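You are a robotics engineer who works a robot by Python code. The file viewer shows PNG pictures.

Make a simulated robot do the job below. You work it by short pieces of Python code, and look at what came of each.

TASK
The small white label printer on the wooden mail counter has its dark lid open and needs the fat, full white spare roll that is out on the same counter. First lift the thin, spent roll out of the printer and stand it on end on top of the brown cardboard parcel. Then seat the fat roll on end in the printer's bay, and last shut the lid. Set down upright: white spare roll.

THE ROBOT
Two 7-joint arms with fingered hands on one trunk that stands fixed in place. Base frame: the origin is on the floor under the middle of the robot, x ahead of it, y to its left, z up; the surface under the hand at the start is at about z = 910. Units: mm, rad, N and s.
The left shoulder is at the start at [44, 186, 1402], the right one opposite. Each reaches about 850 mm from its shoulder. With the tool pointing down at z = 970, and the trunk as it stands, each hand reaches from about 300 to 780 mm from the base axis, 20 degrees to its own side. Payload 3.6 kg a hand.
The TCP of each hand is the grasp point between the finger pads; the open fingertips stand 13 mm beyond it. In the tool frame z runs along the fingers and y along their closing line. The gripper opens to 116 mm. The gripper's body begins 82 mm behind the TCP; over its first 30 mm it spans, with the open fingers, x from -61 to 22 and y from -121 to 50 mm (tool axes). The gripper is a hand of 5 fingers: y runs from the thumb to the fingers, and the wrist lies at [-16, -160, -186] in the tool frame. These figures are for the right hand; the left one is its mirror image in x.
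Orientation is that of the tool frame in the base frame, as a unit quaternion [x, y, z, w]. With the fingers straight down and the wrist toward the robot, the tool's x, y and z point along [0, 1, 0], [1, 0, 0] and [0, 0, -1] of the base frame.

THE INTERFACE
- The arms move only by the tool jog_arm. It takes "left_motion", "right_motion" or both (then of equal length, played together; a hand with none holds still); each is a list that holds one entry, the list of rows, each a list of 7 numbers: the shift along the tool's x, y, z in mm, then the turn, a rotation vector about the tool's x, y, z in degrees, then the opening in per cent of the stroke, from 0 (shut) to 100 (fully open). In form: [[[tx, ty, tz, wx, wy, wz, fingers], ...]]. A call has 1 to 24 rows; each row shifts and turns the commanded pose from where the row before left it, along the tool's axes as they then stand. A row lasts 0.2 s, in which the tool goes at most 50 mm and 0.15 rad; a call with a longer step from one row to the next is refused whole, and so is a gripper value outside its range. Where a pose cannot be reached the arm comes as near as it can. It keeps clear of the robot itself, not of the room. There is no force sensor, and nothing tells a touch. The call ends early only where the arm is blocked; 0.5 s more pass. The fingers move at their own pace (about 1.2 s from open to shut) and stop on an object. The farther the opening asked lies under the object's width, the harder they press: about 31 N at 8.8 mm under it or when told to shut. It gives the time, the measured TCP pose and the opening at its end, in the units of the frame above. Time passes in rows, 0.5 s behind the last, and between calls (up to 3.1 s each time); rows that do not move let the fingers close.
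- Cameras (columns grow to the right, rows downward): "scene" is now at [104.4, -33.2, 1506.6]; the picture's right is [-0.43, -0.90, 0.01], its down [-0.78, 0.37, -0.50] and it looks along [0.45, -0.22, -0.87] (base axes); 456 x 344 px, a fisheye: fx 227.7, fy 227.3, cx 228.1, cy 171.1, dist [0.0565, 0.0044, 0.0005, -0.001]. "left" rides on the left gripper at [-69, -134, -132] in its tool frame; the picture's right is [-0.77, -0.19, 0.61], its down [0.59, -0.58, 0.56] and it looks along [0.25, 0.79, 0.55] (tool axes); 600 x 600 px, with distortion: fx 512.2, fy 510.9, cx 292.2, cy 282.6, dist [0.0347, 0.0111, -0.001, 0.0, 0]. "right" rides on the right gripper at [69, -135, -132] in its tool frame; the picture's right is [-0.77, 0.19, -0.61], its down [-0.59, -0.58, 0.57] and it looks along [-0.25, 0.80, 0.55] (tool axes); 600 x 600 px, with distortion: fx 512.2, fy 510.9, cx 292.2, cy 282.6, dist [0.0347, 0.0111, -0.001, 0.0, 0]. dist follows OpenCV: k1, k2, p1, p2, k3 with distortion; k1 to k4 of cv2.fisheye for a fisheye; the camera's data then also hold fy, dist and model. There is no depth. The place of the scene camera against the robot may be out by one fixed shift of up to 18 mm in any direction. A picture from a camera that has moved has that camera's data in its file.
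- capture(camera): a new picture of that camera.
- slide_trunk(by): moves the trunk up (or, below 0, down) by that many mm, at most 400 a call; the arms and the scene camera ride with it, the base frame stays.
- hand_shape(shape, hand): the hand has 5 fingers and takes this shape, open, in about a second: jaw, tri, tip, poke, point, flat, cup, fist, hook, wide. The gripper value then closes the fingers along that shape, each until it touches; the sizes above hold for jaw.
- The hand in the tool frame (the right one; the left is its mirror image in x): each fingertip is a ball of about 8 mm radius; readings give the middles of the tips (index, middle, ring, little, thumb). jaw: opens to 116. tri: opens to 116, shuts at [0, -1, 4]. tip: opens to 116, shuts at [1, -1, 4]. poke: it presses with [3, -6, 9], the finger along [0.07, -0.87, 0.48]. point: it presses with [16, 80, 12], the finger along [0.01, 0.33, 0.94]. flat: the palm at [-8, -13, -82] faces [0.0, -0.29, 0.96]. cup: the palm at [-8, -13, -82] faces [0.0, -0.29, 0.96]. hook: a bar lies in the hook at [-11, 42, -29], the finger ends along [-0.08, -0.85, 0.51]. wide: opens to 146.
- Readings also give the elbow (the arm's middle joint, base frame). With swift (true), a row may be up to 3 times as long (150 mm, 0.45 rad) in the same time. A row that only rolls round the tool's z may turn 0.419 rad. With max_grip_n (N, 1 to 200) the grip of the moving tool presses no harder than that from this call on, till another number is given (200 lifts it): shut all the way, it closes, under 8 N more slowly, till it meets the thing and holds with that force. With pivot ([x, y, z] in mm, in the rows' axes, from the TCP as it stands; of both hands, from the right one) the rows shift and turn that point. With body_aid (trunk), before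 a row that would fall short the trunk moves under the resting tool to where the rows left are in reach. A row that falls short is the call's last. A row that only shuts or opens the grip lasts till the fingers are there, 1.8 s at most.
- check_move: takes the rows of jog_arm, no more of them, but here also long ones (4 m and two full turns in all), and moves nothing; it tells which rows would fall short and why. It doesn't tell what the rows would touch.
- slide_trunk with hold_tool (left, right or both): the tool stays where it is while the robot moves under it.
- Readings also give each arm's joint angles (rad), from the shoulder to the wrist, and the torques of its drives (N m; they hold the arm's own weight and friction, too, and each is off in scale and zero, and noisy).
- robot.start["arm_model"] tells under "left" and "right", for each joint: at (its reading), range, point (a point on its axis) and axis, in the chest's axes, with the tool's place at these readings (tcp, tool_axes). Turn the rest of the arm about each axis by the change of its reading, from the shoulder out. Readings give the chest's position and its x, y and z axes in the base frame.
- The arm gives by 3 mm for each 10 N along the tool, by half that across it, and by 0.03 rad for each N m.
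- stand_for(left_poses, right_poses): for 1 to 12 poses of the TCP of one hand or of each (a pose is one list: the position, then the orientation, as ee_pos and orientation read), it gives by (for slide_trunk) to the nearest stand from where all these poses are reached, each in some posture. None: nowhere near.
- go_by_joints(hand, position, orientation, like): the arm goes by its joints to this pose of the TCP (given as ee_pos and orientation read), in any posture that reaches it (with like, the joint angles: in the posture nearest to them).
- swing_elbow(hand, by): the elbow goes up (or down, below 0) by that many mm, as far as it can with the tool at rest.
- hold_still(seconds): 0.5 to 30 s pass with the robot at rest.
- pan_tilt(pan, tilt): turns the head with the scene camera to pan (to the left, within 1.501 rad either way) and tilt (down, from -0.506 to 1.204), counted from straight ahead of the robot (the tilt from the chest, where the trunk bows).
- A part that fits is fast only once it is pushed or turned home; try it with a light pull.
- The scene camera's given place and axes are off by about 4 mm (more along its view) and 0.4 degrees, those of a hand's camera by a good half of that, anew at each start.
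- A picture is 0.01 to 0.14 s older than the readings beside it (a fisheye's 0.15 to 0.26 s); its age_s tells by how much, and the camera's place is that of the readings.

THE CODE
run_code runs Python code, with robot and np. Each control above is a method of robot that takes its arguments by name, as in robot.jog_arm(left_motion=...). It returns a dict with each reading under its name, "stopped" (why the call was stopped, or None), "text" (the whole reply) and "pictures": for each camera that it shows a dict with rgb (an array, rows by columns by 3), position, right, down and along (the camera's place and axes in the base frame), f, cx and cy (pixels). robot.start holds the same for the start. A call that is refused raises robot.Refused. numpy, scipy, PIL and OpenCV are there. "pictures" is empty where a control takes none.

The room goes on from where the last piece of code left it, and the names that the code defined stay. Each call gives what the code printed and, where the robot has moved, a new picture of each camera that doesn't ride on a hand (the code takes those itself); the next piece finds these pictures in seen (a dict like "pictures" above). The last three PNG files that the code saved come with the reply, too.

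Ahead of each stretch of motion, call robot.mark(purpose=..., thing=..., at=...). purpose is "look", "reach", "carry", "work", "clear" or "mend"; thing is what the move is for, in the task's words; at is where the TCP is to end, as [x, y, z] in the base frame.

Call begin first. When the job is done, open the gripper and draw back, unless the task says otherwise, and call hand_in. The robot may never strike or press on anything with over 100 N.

Request:
begin()

```text
The code runs in /workdir/runs/start0.
t: 0.0
left_ee_pos: [476.1, 48.5, 1369.8]
left_orientation: [0.707, 0.708, 0.002, 0.0]
left_opening: 115.9
left_shape: jaw
left_fingertips: [[-8.5, 65.8, 4.7], [9.9, 65.4, 4.5], [28.0, 66.0, 0.4], [43.8, 66.4, -19.6], [0.2, -66.7, 4.2]]
left_joint angles: [1.627, 0.963, -0.894, 2.225, 1.155, -1.812, 1.485]
left_joint torques: [12.37, 4.82, 8.11, -0.96, -1.35, 0.2, -0.07]
left_elbow: [301.0, 341.7, 1480.4]
right_ee_pos: [436.0, -414.3, 1294.9]
right_orientation: [0.71, 0.704, -0.003, 0.003]
right_opening: 115.6
right_shape: jaw
right_fingertips: [[9.4, 66.5, 5.1], [-9.7, 66.5, 4.9], [-27.5, 65.0, 0.6], [-43.6, 66.7, -19.9], [0.5, -67.2, 3.3]]
right_joint angles: [-0.403, 1.494, 0.771, 2.096, 1.384, -1.134, 0.419]
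right_joint torques: [6.03, 12.49, 8.64, -0.3, -0.49, 1.29, 0.08]
right_elbow: [-1.7, -503.0, 1380.1]
trunk travel left (down, up): [-575.0, 187.0]
chest position: [22.9, 0.1, 1384.8]
chest axes: [[0.9997, 0.0004, -0.0248], [-0.0004, 1.0, 0.0], [0.0248, 0.0, 0.9997]]
head pan, tilt: [-0.445, 1.04]
at 0 s; pictures: scene
```

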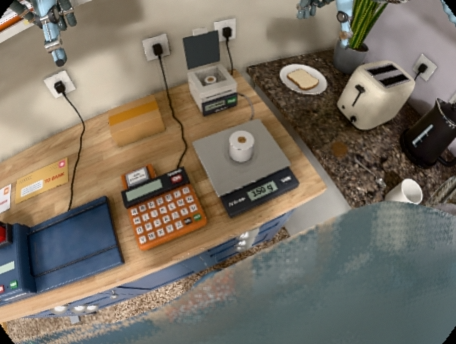

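```python
import cv2, json
from PIL import Image
print(robot.start.keys())
print(robot.start['text'] if 'text' in robot.start else '')
print(robot.start['arm_model'])
p=robot.start['pictures']['scene']
print({k:v for k,v in p.items() if k!='rgb'})
im=Image.fromarray(p['rgb']).resize((456*3,344*3),Image.LANCZOS); im.save('s0.png')
im=Image.fromarray(p['rgb'][10:230,90:330]).resize((240*5,220*5),Image.LANCZOS); im.save('s0c.png')
```

```text
dict_keys(['stopped', 'text', 't', 'left_ee_pos', 'left_orientation', 'left_opening', 'left_shape', 'left_fingertips', 'left_joint angles', 'left_joint torques', 'left_elbow', 'right_ee_pos', 'right_orientation', 'right_opening', 'right_shape', 'right_fingertips', 'right_joint angles', 'right_joint torques', 'right_elbow', 'trunk travel left (down, up)', 'chest position', 'chest axes', 'head pan, tilt', 'pictures', 'arm_model'])
t: 0.0
left_ee_pos: [476.1, 48.5, 1369.8]
left_orientation: [0.707, 0.708, 0.002, 0.0]
left_opening: 115.9
left_shape: jaw
left_fingertips: [[-8.5, 65.8, 4.7], [9.9, 65.4, 4.5], [28.0, 66.0, 0.4], [43.8, 66.4, -19.6], [0.2, -66.7, 4.2]]
left_joint angles: [1.627, 0.963, -0.894, 2.225, 1.155, -1.812, 1.485]
left_joint torques: [12.37, 4.82, 8.11, -0.96, -1.35, 0.2, -0.07]
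left_elbow: [301.0, 341.7, 1480.4]
right_ee_pos: [436.0, -414.3, 1294.9]
right_orientation: [0.71, 0.704, -0.003, 0.003]
right_opening: 115.6
right_shape: jaw
right_fingertips: [[9.4, 66.5, 5.1], [-9.7, 66.5, 4.9], [-27.5, 65.0, 0.6], [-43.6, 66.7, -19.9], [0.5, -67.2, 3.3]]
right_joint angles: [-0.403, 1.494, 0.771, 2.096, 1.384, -1.134, 0.419]
right_joint torques: [6.03, 12.49, 8.64, -0.3, -0.49, 1.29, 0.08]
right_elbow: [-1.7, -503.0, 1380.1]
trunk travel left (down, up): [-575.0, 187.0]
chest position: [22.9, 0.1, 1384.8]
chest axes: [[0.9997, 0.0004, -0.0248], [-0.0004, 1.0, 0.0], [0.0248, 0.0, 0.9997]]
head pan, tilt: [-0.445, 1.04]
{'left': {'at': [1.62612, 0.96255, -0.89308, 2.22477, 1.15523, -1.81252, 1.4851], 'range': [[-1.15192, 2.96706], [-0.40143, 2.56563], [-2.56563, 2.56563], [0.03491, 2.51327], [-2.86234, 2.86234], [-2.00713, 2.00713], [-3.00197, 3.00197]], 'point': [[1.2, 124.6, -1.9], [21.0, 186.4, 18.6], [94.4, 240.2, 40.5], [278.4, 343.0, 104.7], [292.4, 253.2, 137.7], [267.0, 63.6, 179.4], [309.4, 63.8, 144.4]], 'axis': [[0.004, -0.9553, -0.2955], [-0.0682, -0.295, 0.9531], [-0.7841, -0.5748, -0.2341], [0.44, -0.2488, -0.8629], [0.1295, 0.9684, -0.2132], [-0.6354, -0.084, -0.7676], [-0.7701, -0.0037, 0.6379]], 'slides': [False, False, False, False, False, False, False], 'tcp': [434.7, 48.3, -0.2], 'tool_axes': [[-0.0019, 1.0, 0.0036], [0.9992, 0.0017, 0.0413], [0.0413, 0.0037, -0.9991]]}, 'right': {'at': [-0.40247, 1.49365, 0.77196, 2.09527, 1.38387, -1.13411, 0.41923], 'range': [[-1.15192, 2.96706], [-0.40143, 2.56563], [-2.56563, 2.56563], [0.03491, 2.51327], [-2.86234, 2.86234], [-2.00713, 2.00713], [-3.00197, 3.00197]], 'point': [[1.2, -124.5, -1.9], [-6.7, -192.1, -0.5], [-20.1, -284.6, -5.3], [-25.0, -504.9, -5.0], [63.7, -498.6, 32.9], [231.7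, -427.4, 104.0], [274.0, -428.0, 68.9]], 'axis': [[-0.004, -0.9553, 0.2955], [-0.9251, 0.1158, 0.3616], [-0.1436, -0.9883, -0.0509], [-0.3934, 0.0098, 0.9193], [0.8579, 0.3634, 0.3632], [0.2517, -0.9135, 0.3195], [0.7687, -0.0119, -0.6395]], 'slides': [False, False, False, False, False, False, False], 'tcp': [399.2, -414.1, -76.0], 'tool_axes': [[0.0094, 0.9999, -0.0072], [0.9992, -0.0092, 0.0392], [0.0391, -0.0076, -0.9992]]}}
{'position': array([ 104.4,  -33.2, 1506.6]), 'right': array([-0.4308, -0.9024,  0.0058]), 'down': array([-0.7849,  0.3714, -0.496 ]), 'along': array([ 0.4454, -0.2182, -0.8683]), 'f': 227.7, 'cx': 228.1, 'cy': 171.1, 'fy': 227.3, 'dist': array([ 0.0565,  0.0044,  0.0005, -0.001 ]), 'model': 'fisheye', 'age_s': 0.207}
at 0 s; pictures: s0.png, s0c.png
```

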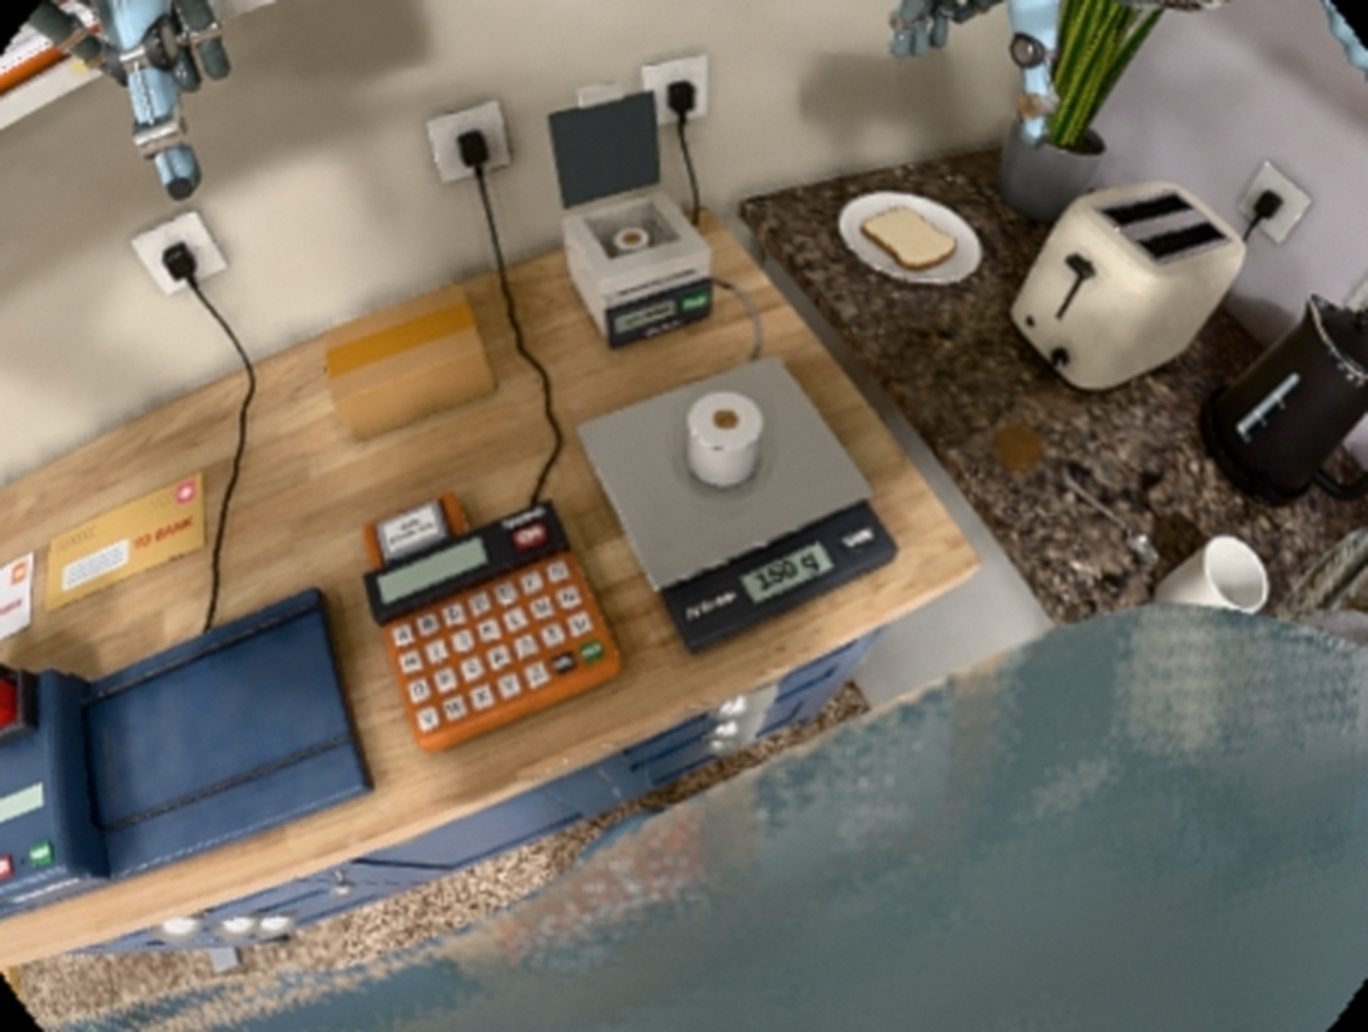

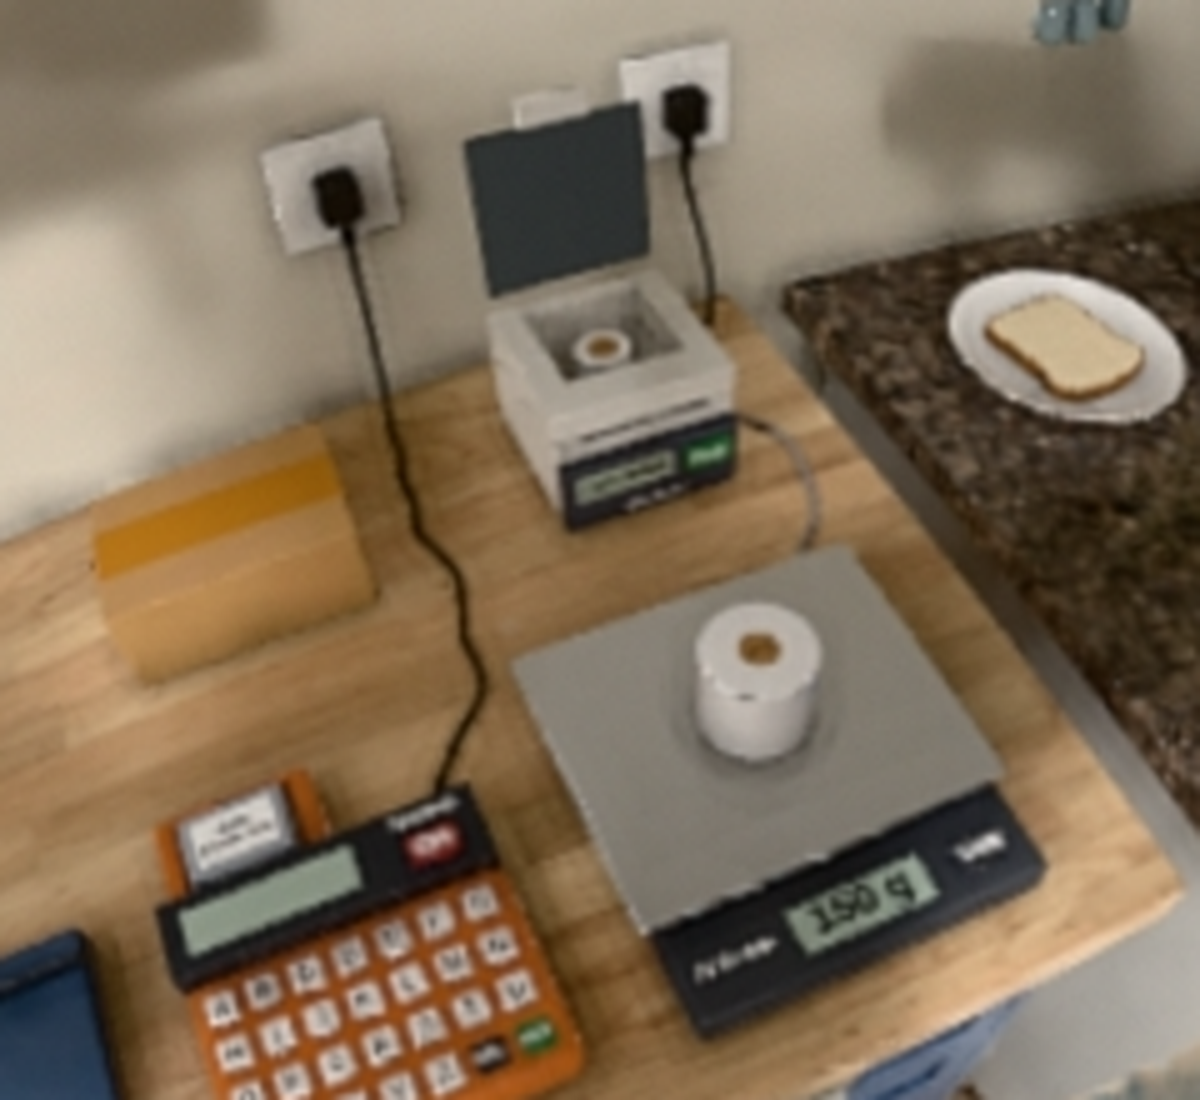

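```python
caps={}
for c in ['left','right']:
    r=robot.capture(camera=c)
    p=r['pictures'][c]; caps[c]=p
    print({k:v for k,v in p.items() if k!='rgb'})
    Image.fromarray(p['rgb']).resize((1200,1200),Image.LANCZOS).save(c+'0.png')
print(r['text'])
```

```text
{'position': array([ 340.7,  -21.7, 1498.3]), 'right': array([-0.1832, -0.768 , -0.6137]), 'down': array([-0.5769,  0.5894, -0.5654]), 'along': array([ 0.7959,  0.2505, -0.5511]), 'f': 512.2, 'cx': 292.2, 'cy': 282.6, 'fy': 510.9, 'dist': array([ 0.0347,  0.0111, -0.001 ,  0.    ,  0.    ]), 'model': 'radial', 'age_s': 0.037}
{'position': array([ 302.7, -342.7, 1426.1]), 'right': array([ 0.1794, -0.7658,  0.6175]), 'down': array([-0.5806, -0.5893, -0.5618]), 'along': array([ 0.7942, -0.2578, -0.5504]), 'f': 512.2, 'cx': 292.2, 'cy': 282.6, 'fy': 510.9, 'dist': array([ 0.0347,  0.0111, -0.001 ,  0.    ,  0.    ]), 'model': 'radial', 'age_s': 0.025}
taken
at 0 s; pictures: left0.png, right0.png
```

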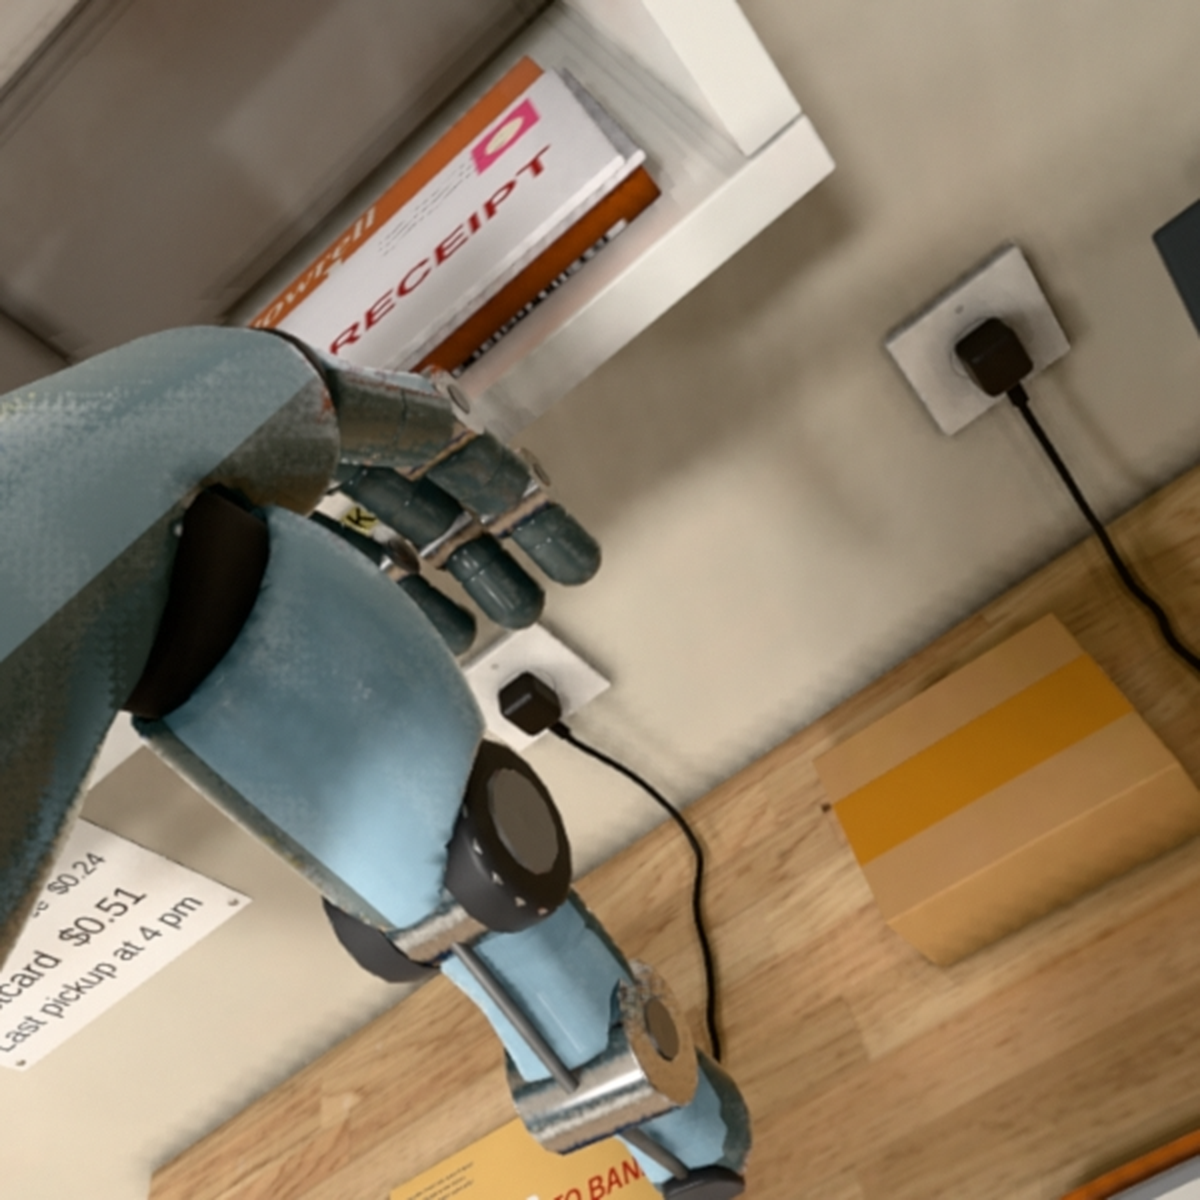

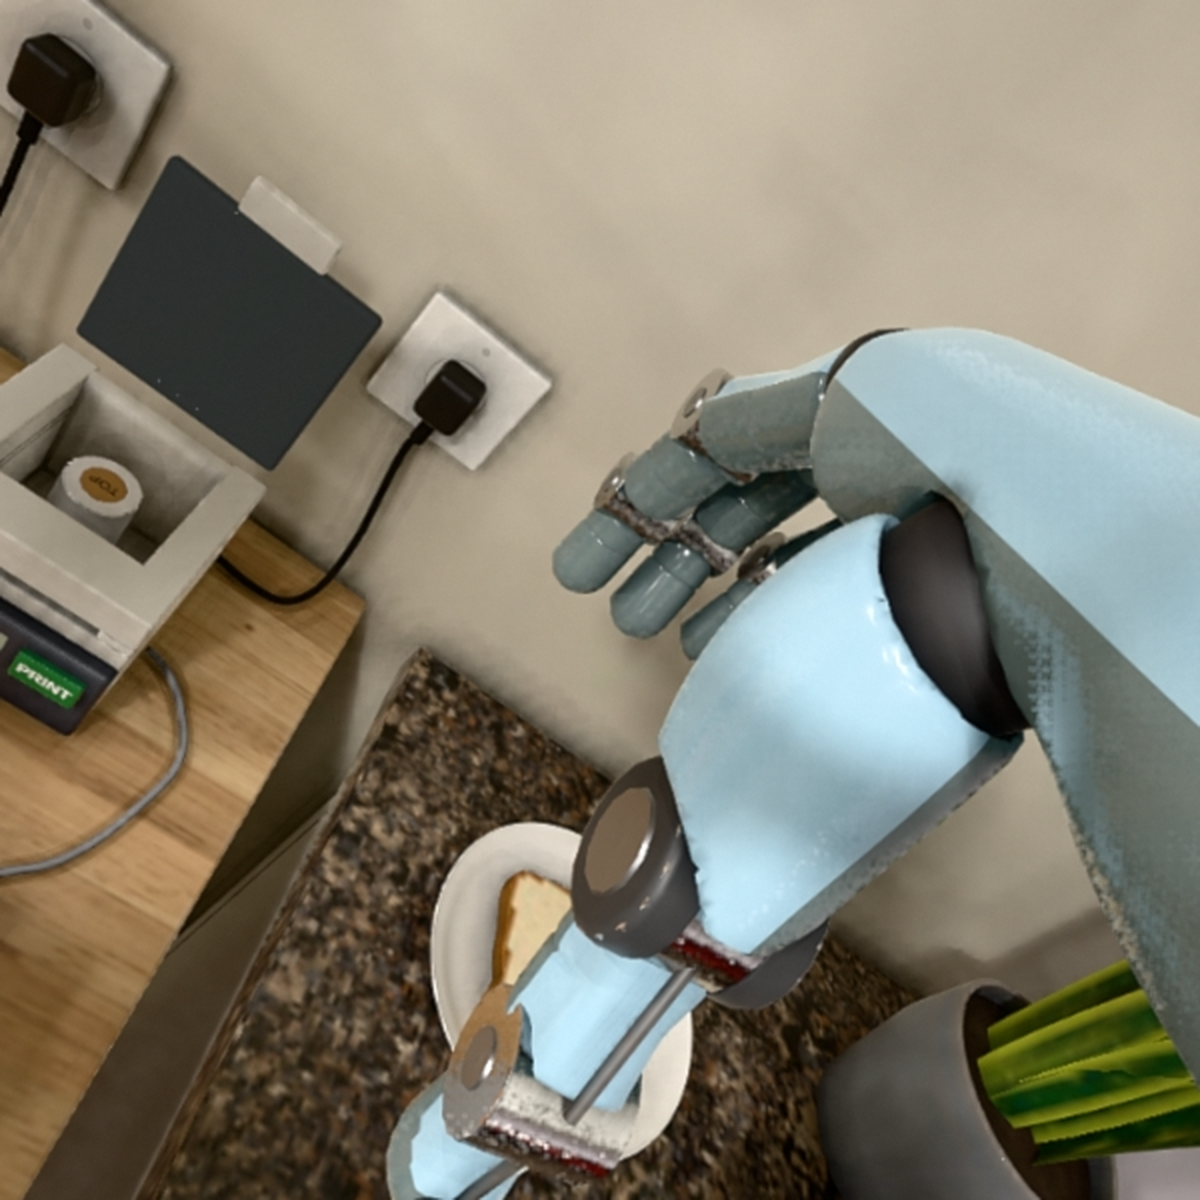

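```python
from PIL import ImageDraw
from scipy.spatial.transform import Rotation as Rot
from scipy.optimize import least_squares
def Kof(p): return np.array([[p['f'],0,p['cx']],[0,p.get('fy',p['f']),p['cy']],[0,0,1.]])
def Rof(p):
    M=np.array([p['right'],p['down'],p['along']],float)
    U,S,Vt=np.linalg.svd(M); return U@Vt
def ray(p,uv):
    pt=np.array([[uv]],float)
    if p['model']=='fisheye': n=cv2.fisheye.undistortPoints(pt,Kof(p),np.array(p['dist'],float))[0,0]
    else: n=cv2.undistortPoints(pt,Kof(p),np.array(p['dist'],float))[0,0]
    d=Rof(p).T@np.array([n[0],n[1],1.]); return np.array(p['position'],float),d/np.linalg.norm(d)
def proj(p,X):
    X=np.atleast_2d(np.array(X,float)); c=(X-np.array(p['position']))@Rof(p).T
    if p['model']=='fisheye': uv,_=cv2.fisheye.projectPoints(c[None],np.zeros(3),np.zeros(3),Kof(p),np.array(p['dist'],float))
    else: uv,_=cv2.projectPoints(c,np.zeros(3),np.zeros(3),Kof(p),np.array(p['dist'],float))
    return uv.reshape(-1,2)
def onz(p,uv,z):
    o,d=ray(p,uv); return o+d*(z-o[2])/d[2]
def tri(obs):
    A=np.zeros((3,3));b=np.zeros(3);rs=[ray(p,uv) for p,uv in obs]
    for o,d in rs:
        M=np.eye(3)-np.outer(d,d);A+=M;b+=M@o
    X=np.linalg.solve(A,b)
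    return X,[np.linalg.norm(np.cross(X-o,d)) for o,d in rs]
def zoom(p,x0,y0,x1,y1,s,name,pts=None,step=10,lines=None,gain=1.0):
    a=np.clip(p['rgb'][y0:y1,x0:x1].astype(float)*gain,0,255).astype(np.uint8)
    im=Image.fromarray(a).resize(((x1-x0)*s,(y1-y0)*s),Image.BICUBIC); d=ImageDraw.Draw(im)
    T=lambda u,v:((u-x0+.5)*s,(v-y0+.5)*s)
    for x in range(-(-x0//step)*step,x1,step):
        X=T(x,0)[0]; d.line([X,0,X,8],fill='red'); d.text((X+2,8),str(x),fill='red')
    for y in range(-(-y0//step)*step,y1,step):
        Y=T(0,y)[1]; d.line([0,Y,8,Y],fill='red'); d.text((10,Y-5),str(y),fill='red')
    for x in range(-(-x0//step)*step,x1,step):
        for y in range(-(-y0//step)*step,y1,step):
            X,Y=T(x,y); d.ellipse([X-1,Y-1,X+1,Y+1],fill='red')
    if pts is not None:
        for u,v in pts:
            X,Y=T(u,v); d.line([X-4,Y,X+4,Y],fill='cyan'); d.line([X,Y-4,X,Y+4],fill='cyan')
    if lines is not None:
        for L in lines: d.line([T(u,v) for u,v in L],fill='lime')
    im.save(name)
S0=robot.start['pictures']['scene']; R0=caps['right']; L0=caps['left']
zoom(S0,170,10,270,130,10,'a.png')
zoom(R0,0,60,290,380,4,'b.png',step=20)
zoom(S0,100,85,310,225,6,'c.png')
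```

```text
at 0 s; pictures: a.png, b.png, c.png
```

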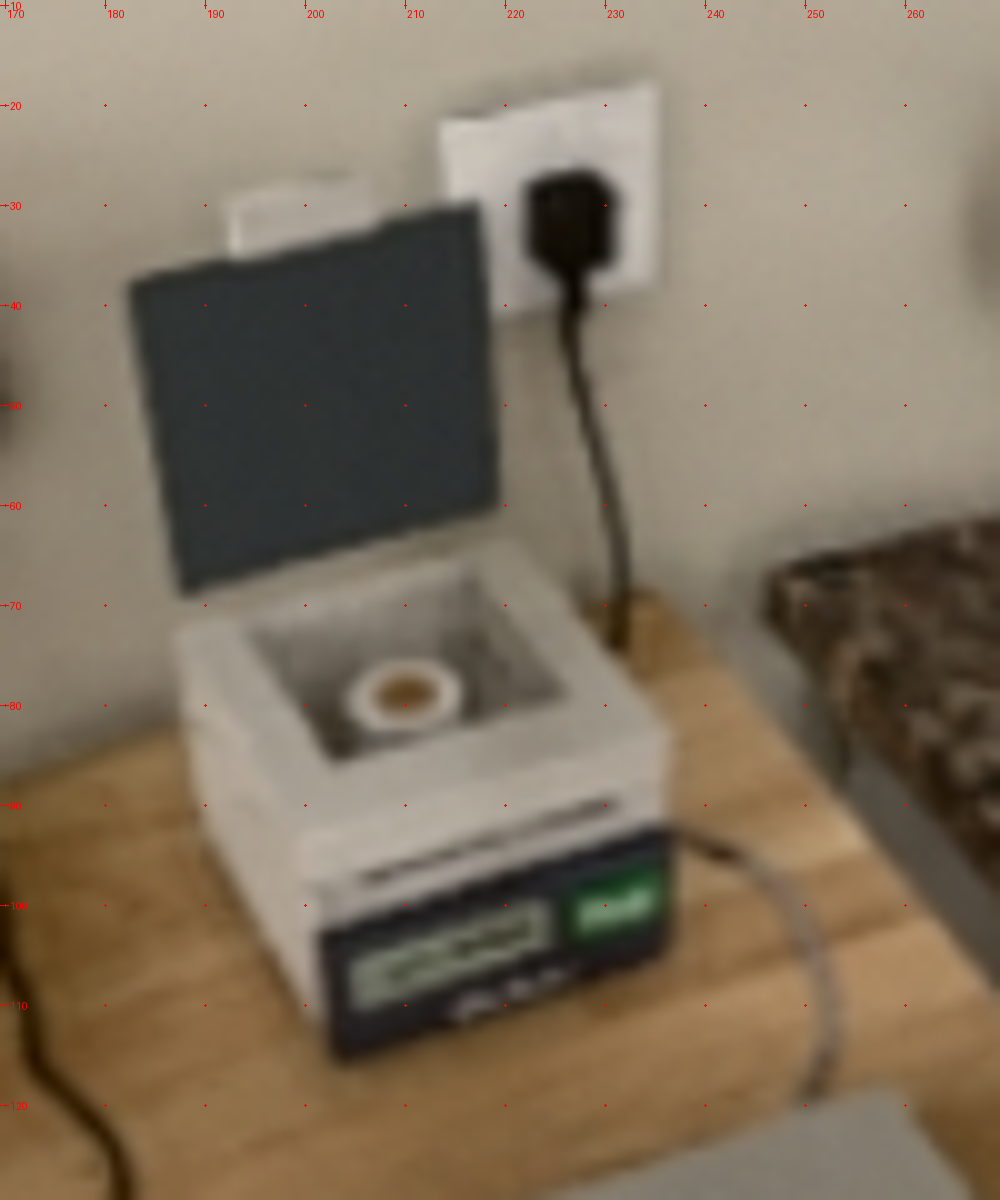

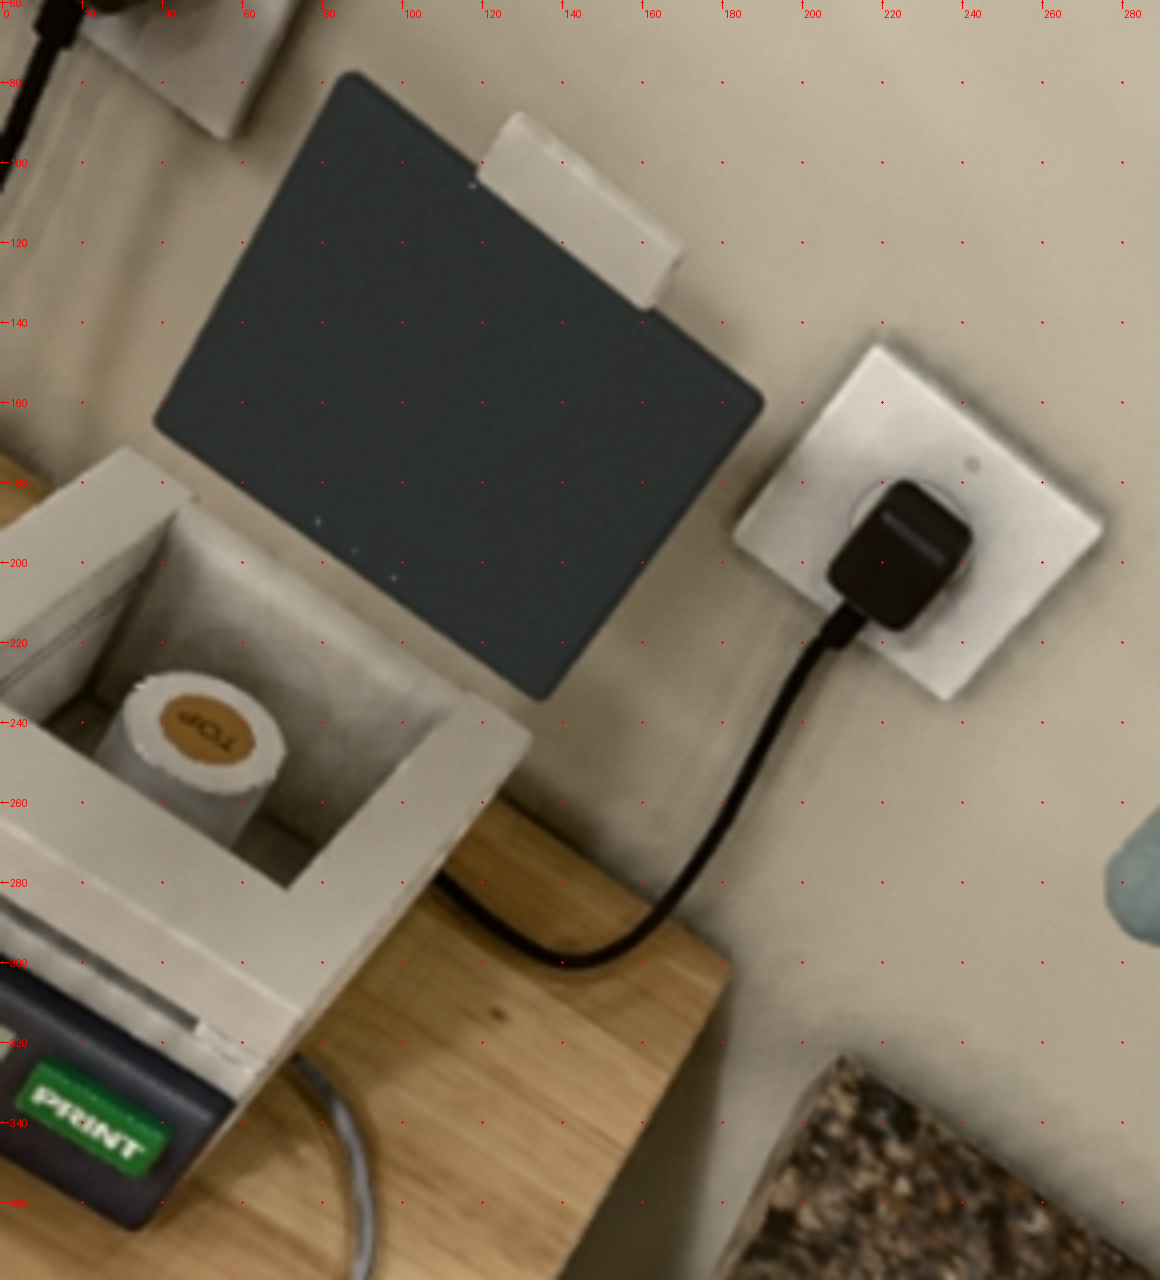

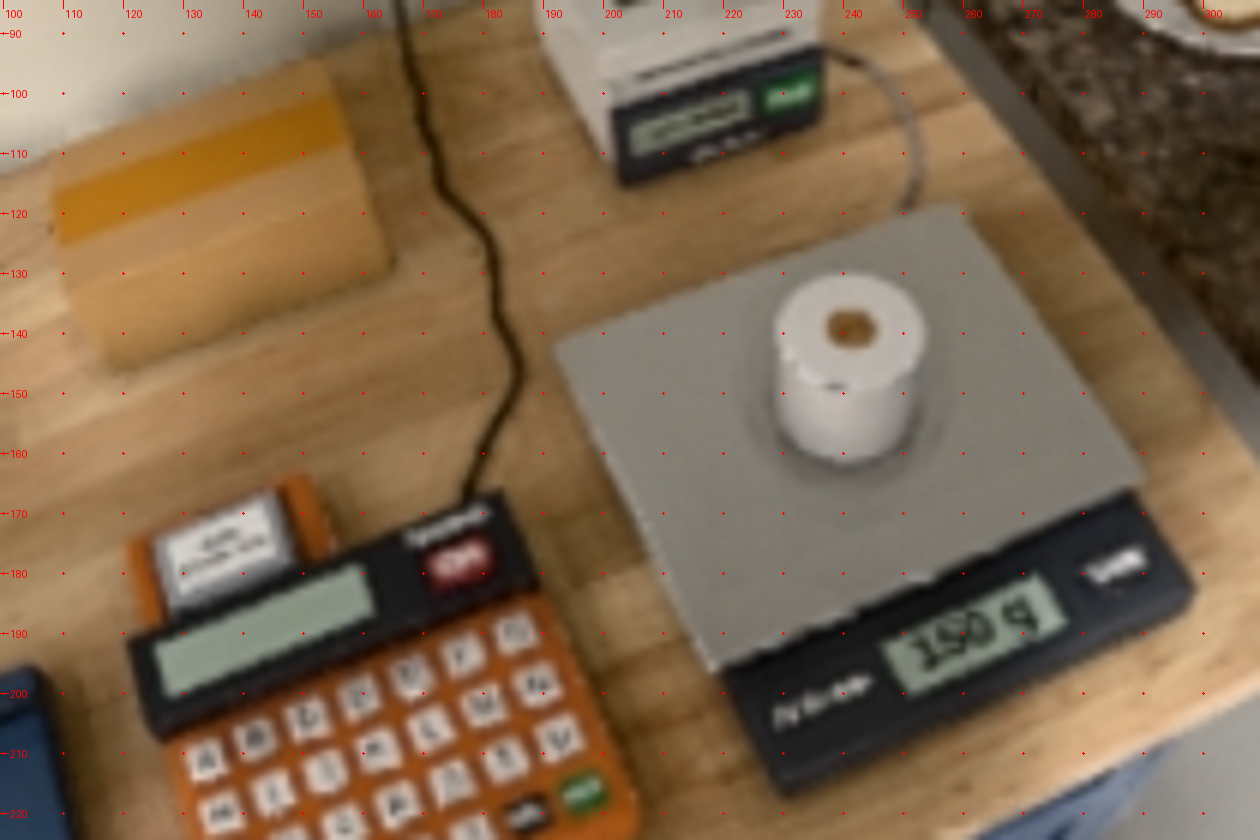

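```python
np.set_printoptions(precision=1,suppress=True)
F={
'lidTL':[(S0,(182.3,38)),(R0,(87,76.5)),(L0,(576.5,118))],
'lidTR':[(S0,(217.3,29.7)),(R0,(191,160))],
'lidBL':[(S0,(187.5,69.3)),(R0,(37.5,165))],
'lidBR':[(S0,(219.3,60)),(R0,(134.5,235.5))],
'thin':[(S0,(210,78.8)),(R0,(51.3,241.8))],
'bayFR':[(S0,(226.3,79)),(R0,(71.3,281.5))],
'bayBL':[(S0,(194,72.3)),(R0,(43.5,187))],
'topBR':[(S0,(220.5,63.5)),(R0,(132.5,243.5))],
'topBL':[(S0,(187,72.5)),(R0,(31,171.5))],
'topFR':[(S0,(236.3,82.5)),(R0,(75,313))],
'plateTR':[(S0,(235.3,17.7)),(R0,(275.5,191.5))],
'plateTL':[(S0,(213.5,21.7)),(R0,(219,145))],
'plateBR':[(S0,(235,38)),(R0,(236,234.5))],
'ctrBR':[(S0,(235,68.5)),(R0,(182.5,300.5))],
'print':[(S0,(231,100.3)),(R0,(22.5,339.5))],
'tabTL':[(S0,(192,29.5)),(R0,(129,87.5))],
'tabTR':[(S0,(206,26.8)),(R0,(170.5,122))],
'plate2BR':[(S0,(169.7,53.5)),(R0,(56.5,94.5)),(L0,(535,173.5))],
'plate2TR':[(S0,(165.5,33.5)),(R0,(86.5,33)),(L0,(507.5,122))],
'parFL':[(S0,(110.5,131.5)),(L0,(444,460.5))],
'parBL':[(S0,(107.5,112)),(L0,(407.5,381.5))],
'parBR':[(S0,(152,94.5)),(L0,(526,306.5))],
'parFR':[(S0,(158.5,115.5)),(L0,(589,382.5))],
'parFLb':[(S0,(118,146)),(L0,(472,483))],
}
for k,v in F.items():
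    X,e=tri(v); print(k,X,np.array(e))
print(onz(S0,(118,146),910),onz(L0,(472,483),910),onz(R0,(182.5,300.5),910),onz(S0,(235,68.5),910))
zoom(L0,380,90,600,500,3,'a.png',step=20)
zoom(S0,95,20,200,155,8,'b.png')
```

```text
lidTL [ 782.5 -201.  1146.6] [9.6 6.8 3.3]
lidTR [ 783.7 -323.4 1147.8] [8.5 8.5]
lidBL [ 770.1 -201.4 1031.4] [8.1 8.1]
lidBR [ 766.2 -322.2 1035.2] [9.1 9.1]
thin [ 712.8 -262.2 1006.6] [8.1 8.1]
bayFR [ 669.  -304.3 1022.2] [7.8 7.8]
bayBL [ 757.8 -219.8 1020.7] [7.2 7.2]
topBR [ 767.4 -326.1 1020.1] [7.2 7.2]
topBL [ 771.  -198.3 1017.8] [8.2 8.2]
topFR [ 637.8 -325.8 1023.3] [7.1 7.1]
plateTR [ 838.2 -417.6 1153.8] [9.1 9.1]
plateTL [ 846.4 -336.1 1149.6] [9.2 9.2]
plateBR [ 832.4 -416.1 1074. ] [7.7 7.7]
ctrBR [ 835.3 -422.8  927. ] [7.1 7.1]
print [ 626.6 -302.   961.7] [6.7 6.7]
tabTL [ 788.  -237.7 1166.1] [9. 9.]
tabTR [ 789.7 -286.2 1164.1] [8.6 8.6]
plate2BR [ 843.6 -163.4 1067.3] [10.3  7.4  3.2]
plate2TR [ 847.7 -163.  1147.1] [9.4 5.9 3.7]
parFL [ 612.1   96.2 1034.6] [3.6 3.6]
parBL [ 736.9  101.5 1007.2] [5. 5.]
parBR [ 721.6  -57.4 1022.5] [3.2 3.2]
parFR [ 610.2  -52.9 1027.4] [3.6 3.6]
parFLb [620.6 101.  955.8] [5.4 5.4]
[663.9 118.2 910. ] [644.3 105.4 910. ] [ 843.3 -427.   910. ] [ 867.9 -435.2  910. ]
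at 0 s; pictures: a.png, b.png
```

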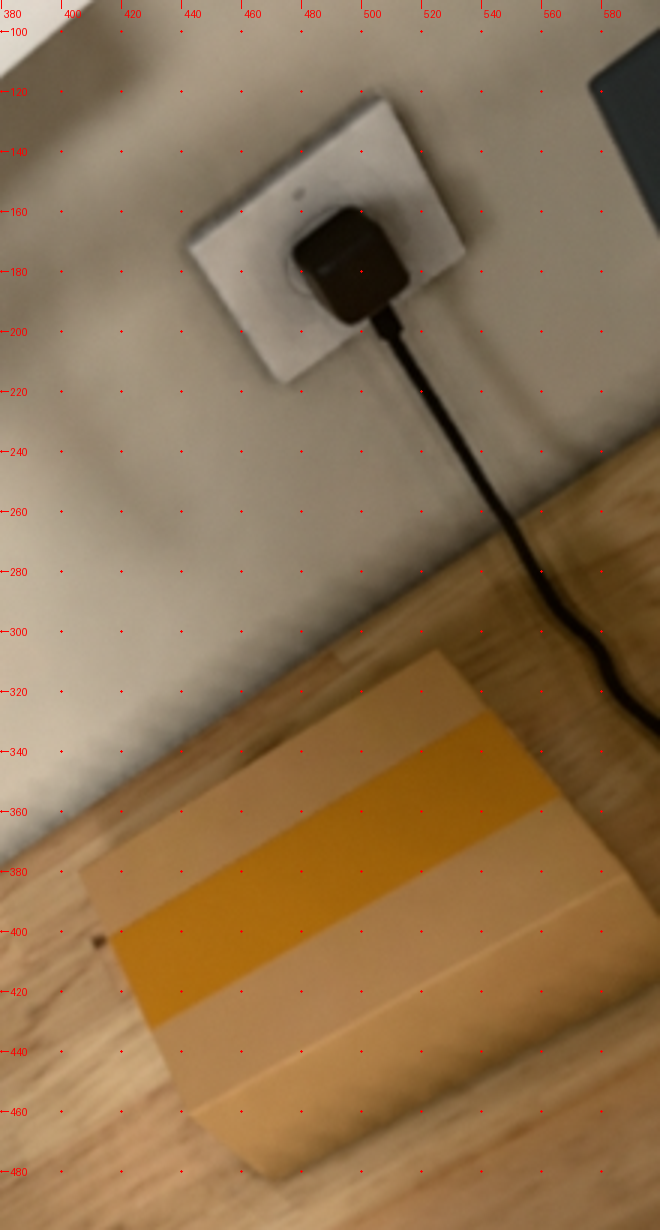

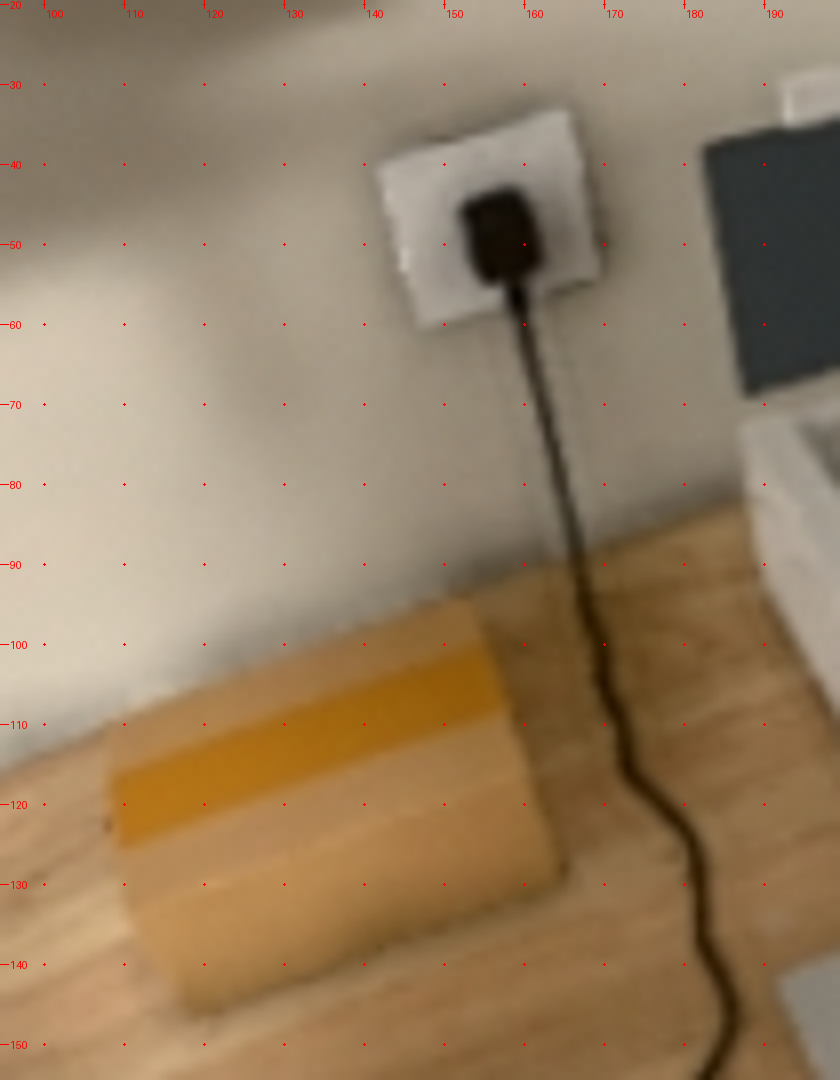

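```python
def pose(r,h): return np.array(r[h+'_ee_pos'],float),Rot.from_quat(r[h+'_orientation']).as_matrix()
def tips(r,h):
    P,R=pose(r,h); return P+np.array(r[h+'_fingertips'])@R.T
tl=tips(robot.start,'left');tr=tips(robot.start,'right')
print(proj(S0,tl),proj(S0,tr))
zoom(S0,0,0,110,90,10,'a.png',pts=proj(S0,tl))
zoom(S0,280,0,390,90,10,'b.png',pts=proj(S0,tr))
zoom(R0,250,150,450,350,5,'c.png',pts=proj(R0,tr),step=20)
print(proj(R0,tr),proj(L0,tl))
```

```text
[[79.7 28.4]
 [70.  32.3]
 [59.7 34.2]
 [46.8 28.1]
 [71.  65.3]] [[299.   22.2]
 [305.3  21.5]
 [311.7  19.6]
 [318.2  11.3]
 [342.   50.3]]
[[291.7 277.6]
 [321.5 300.1]
 [353.6 317.9]
 [407.1 312.4]
 [230.8 563.5]] [[286.7 273.5]
 [258.  295.7]
 [225.2 311.5]
 [172.9 307.8]
 [345.4 555.2]]
at 0 s; pictures: a.png, b.png, c.png
```

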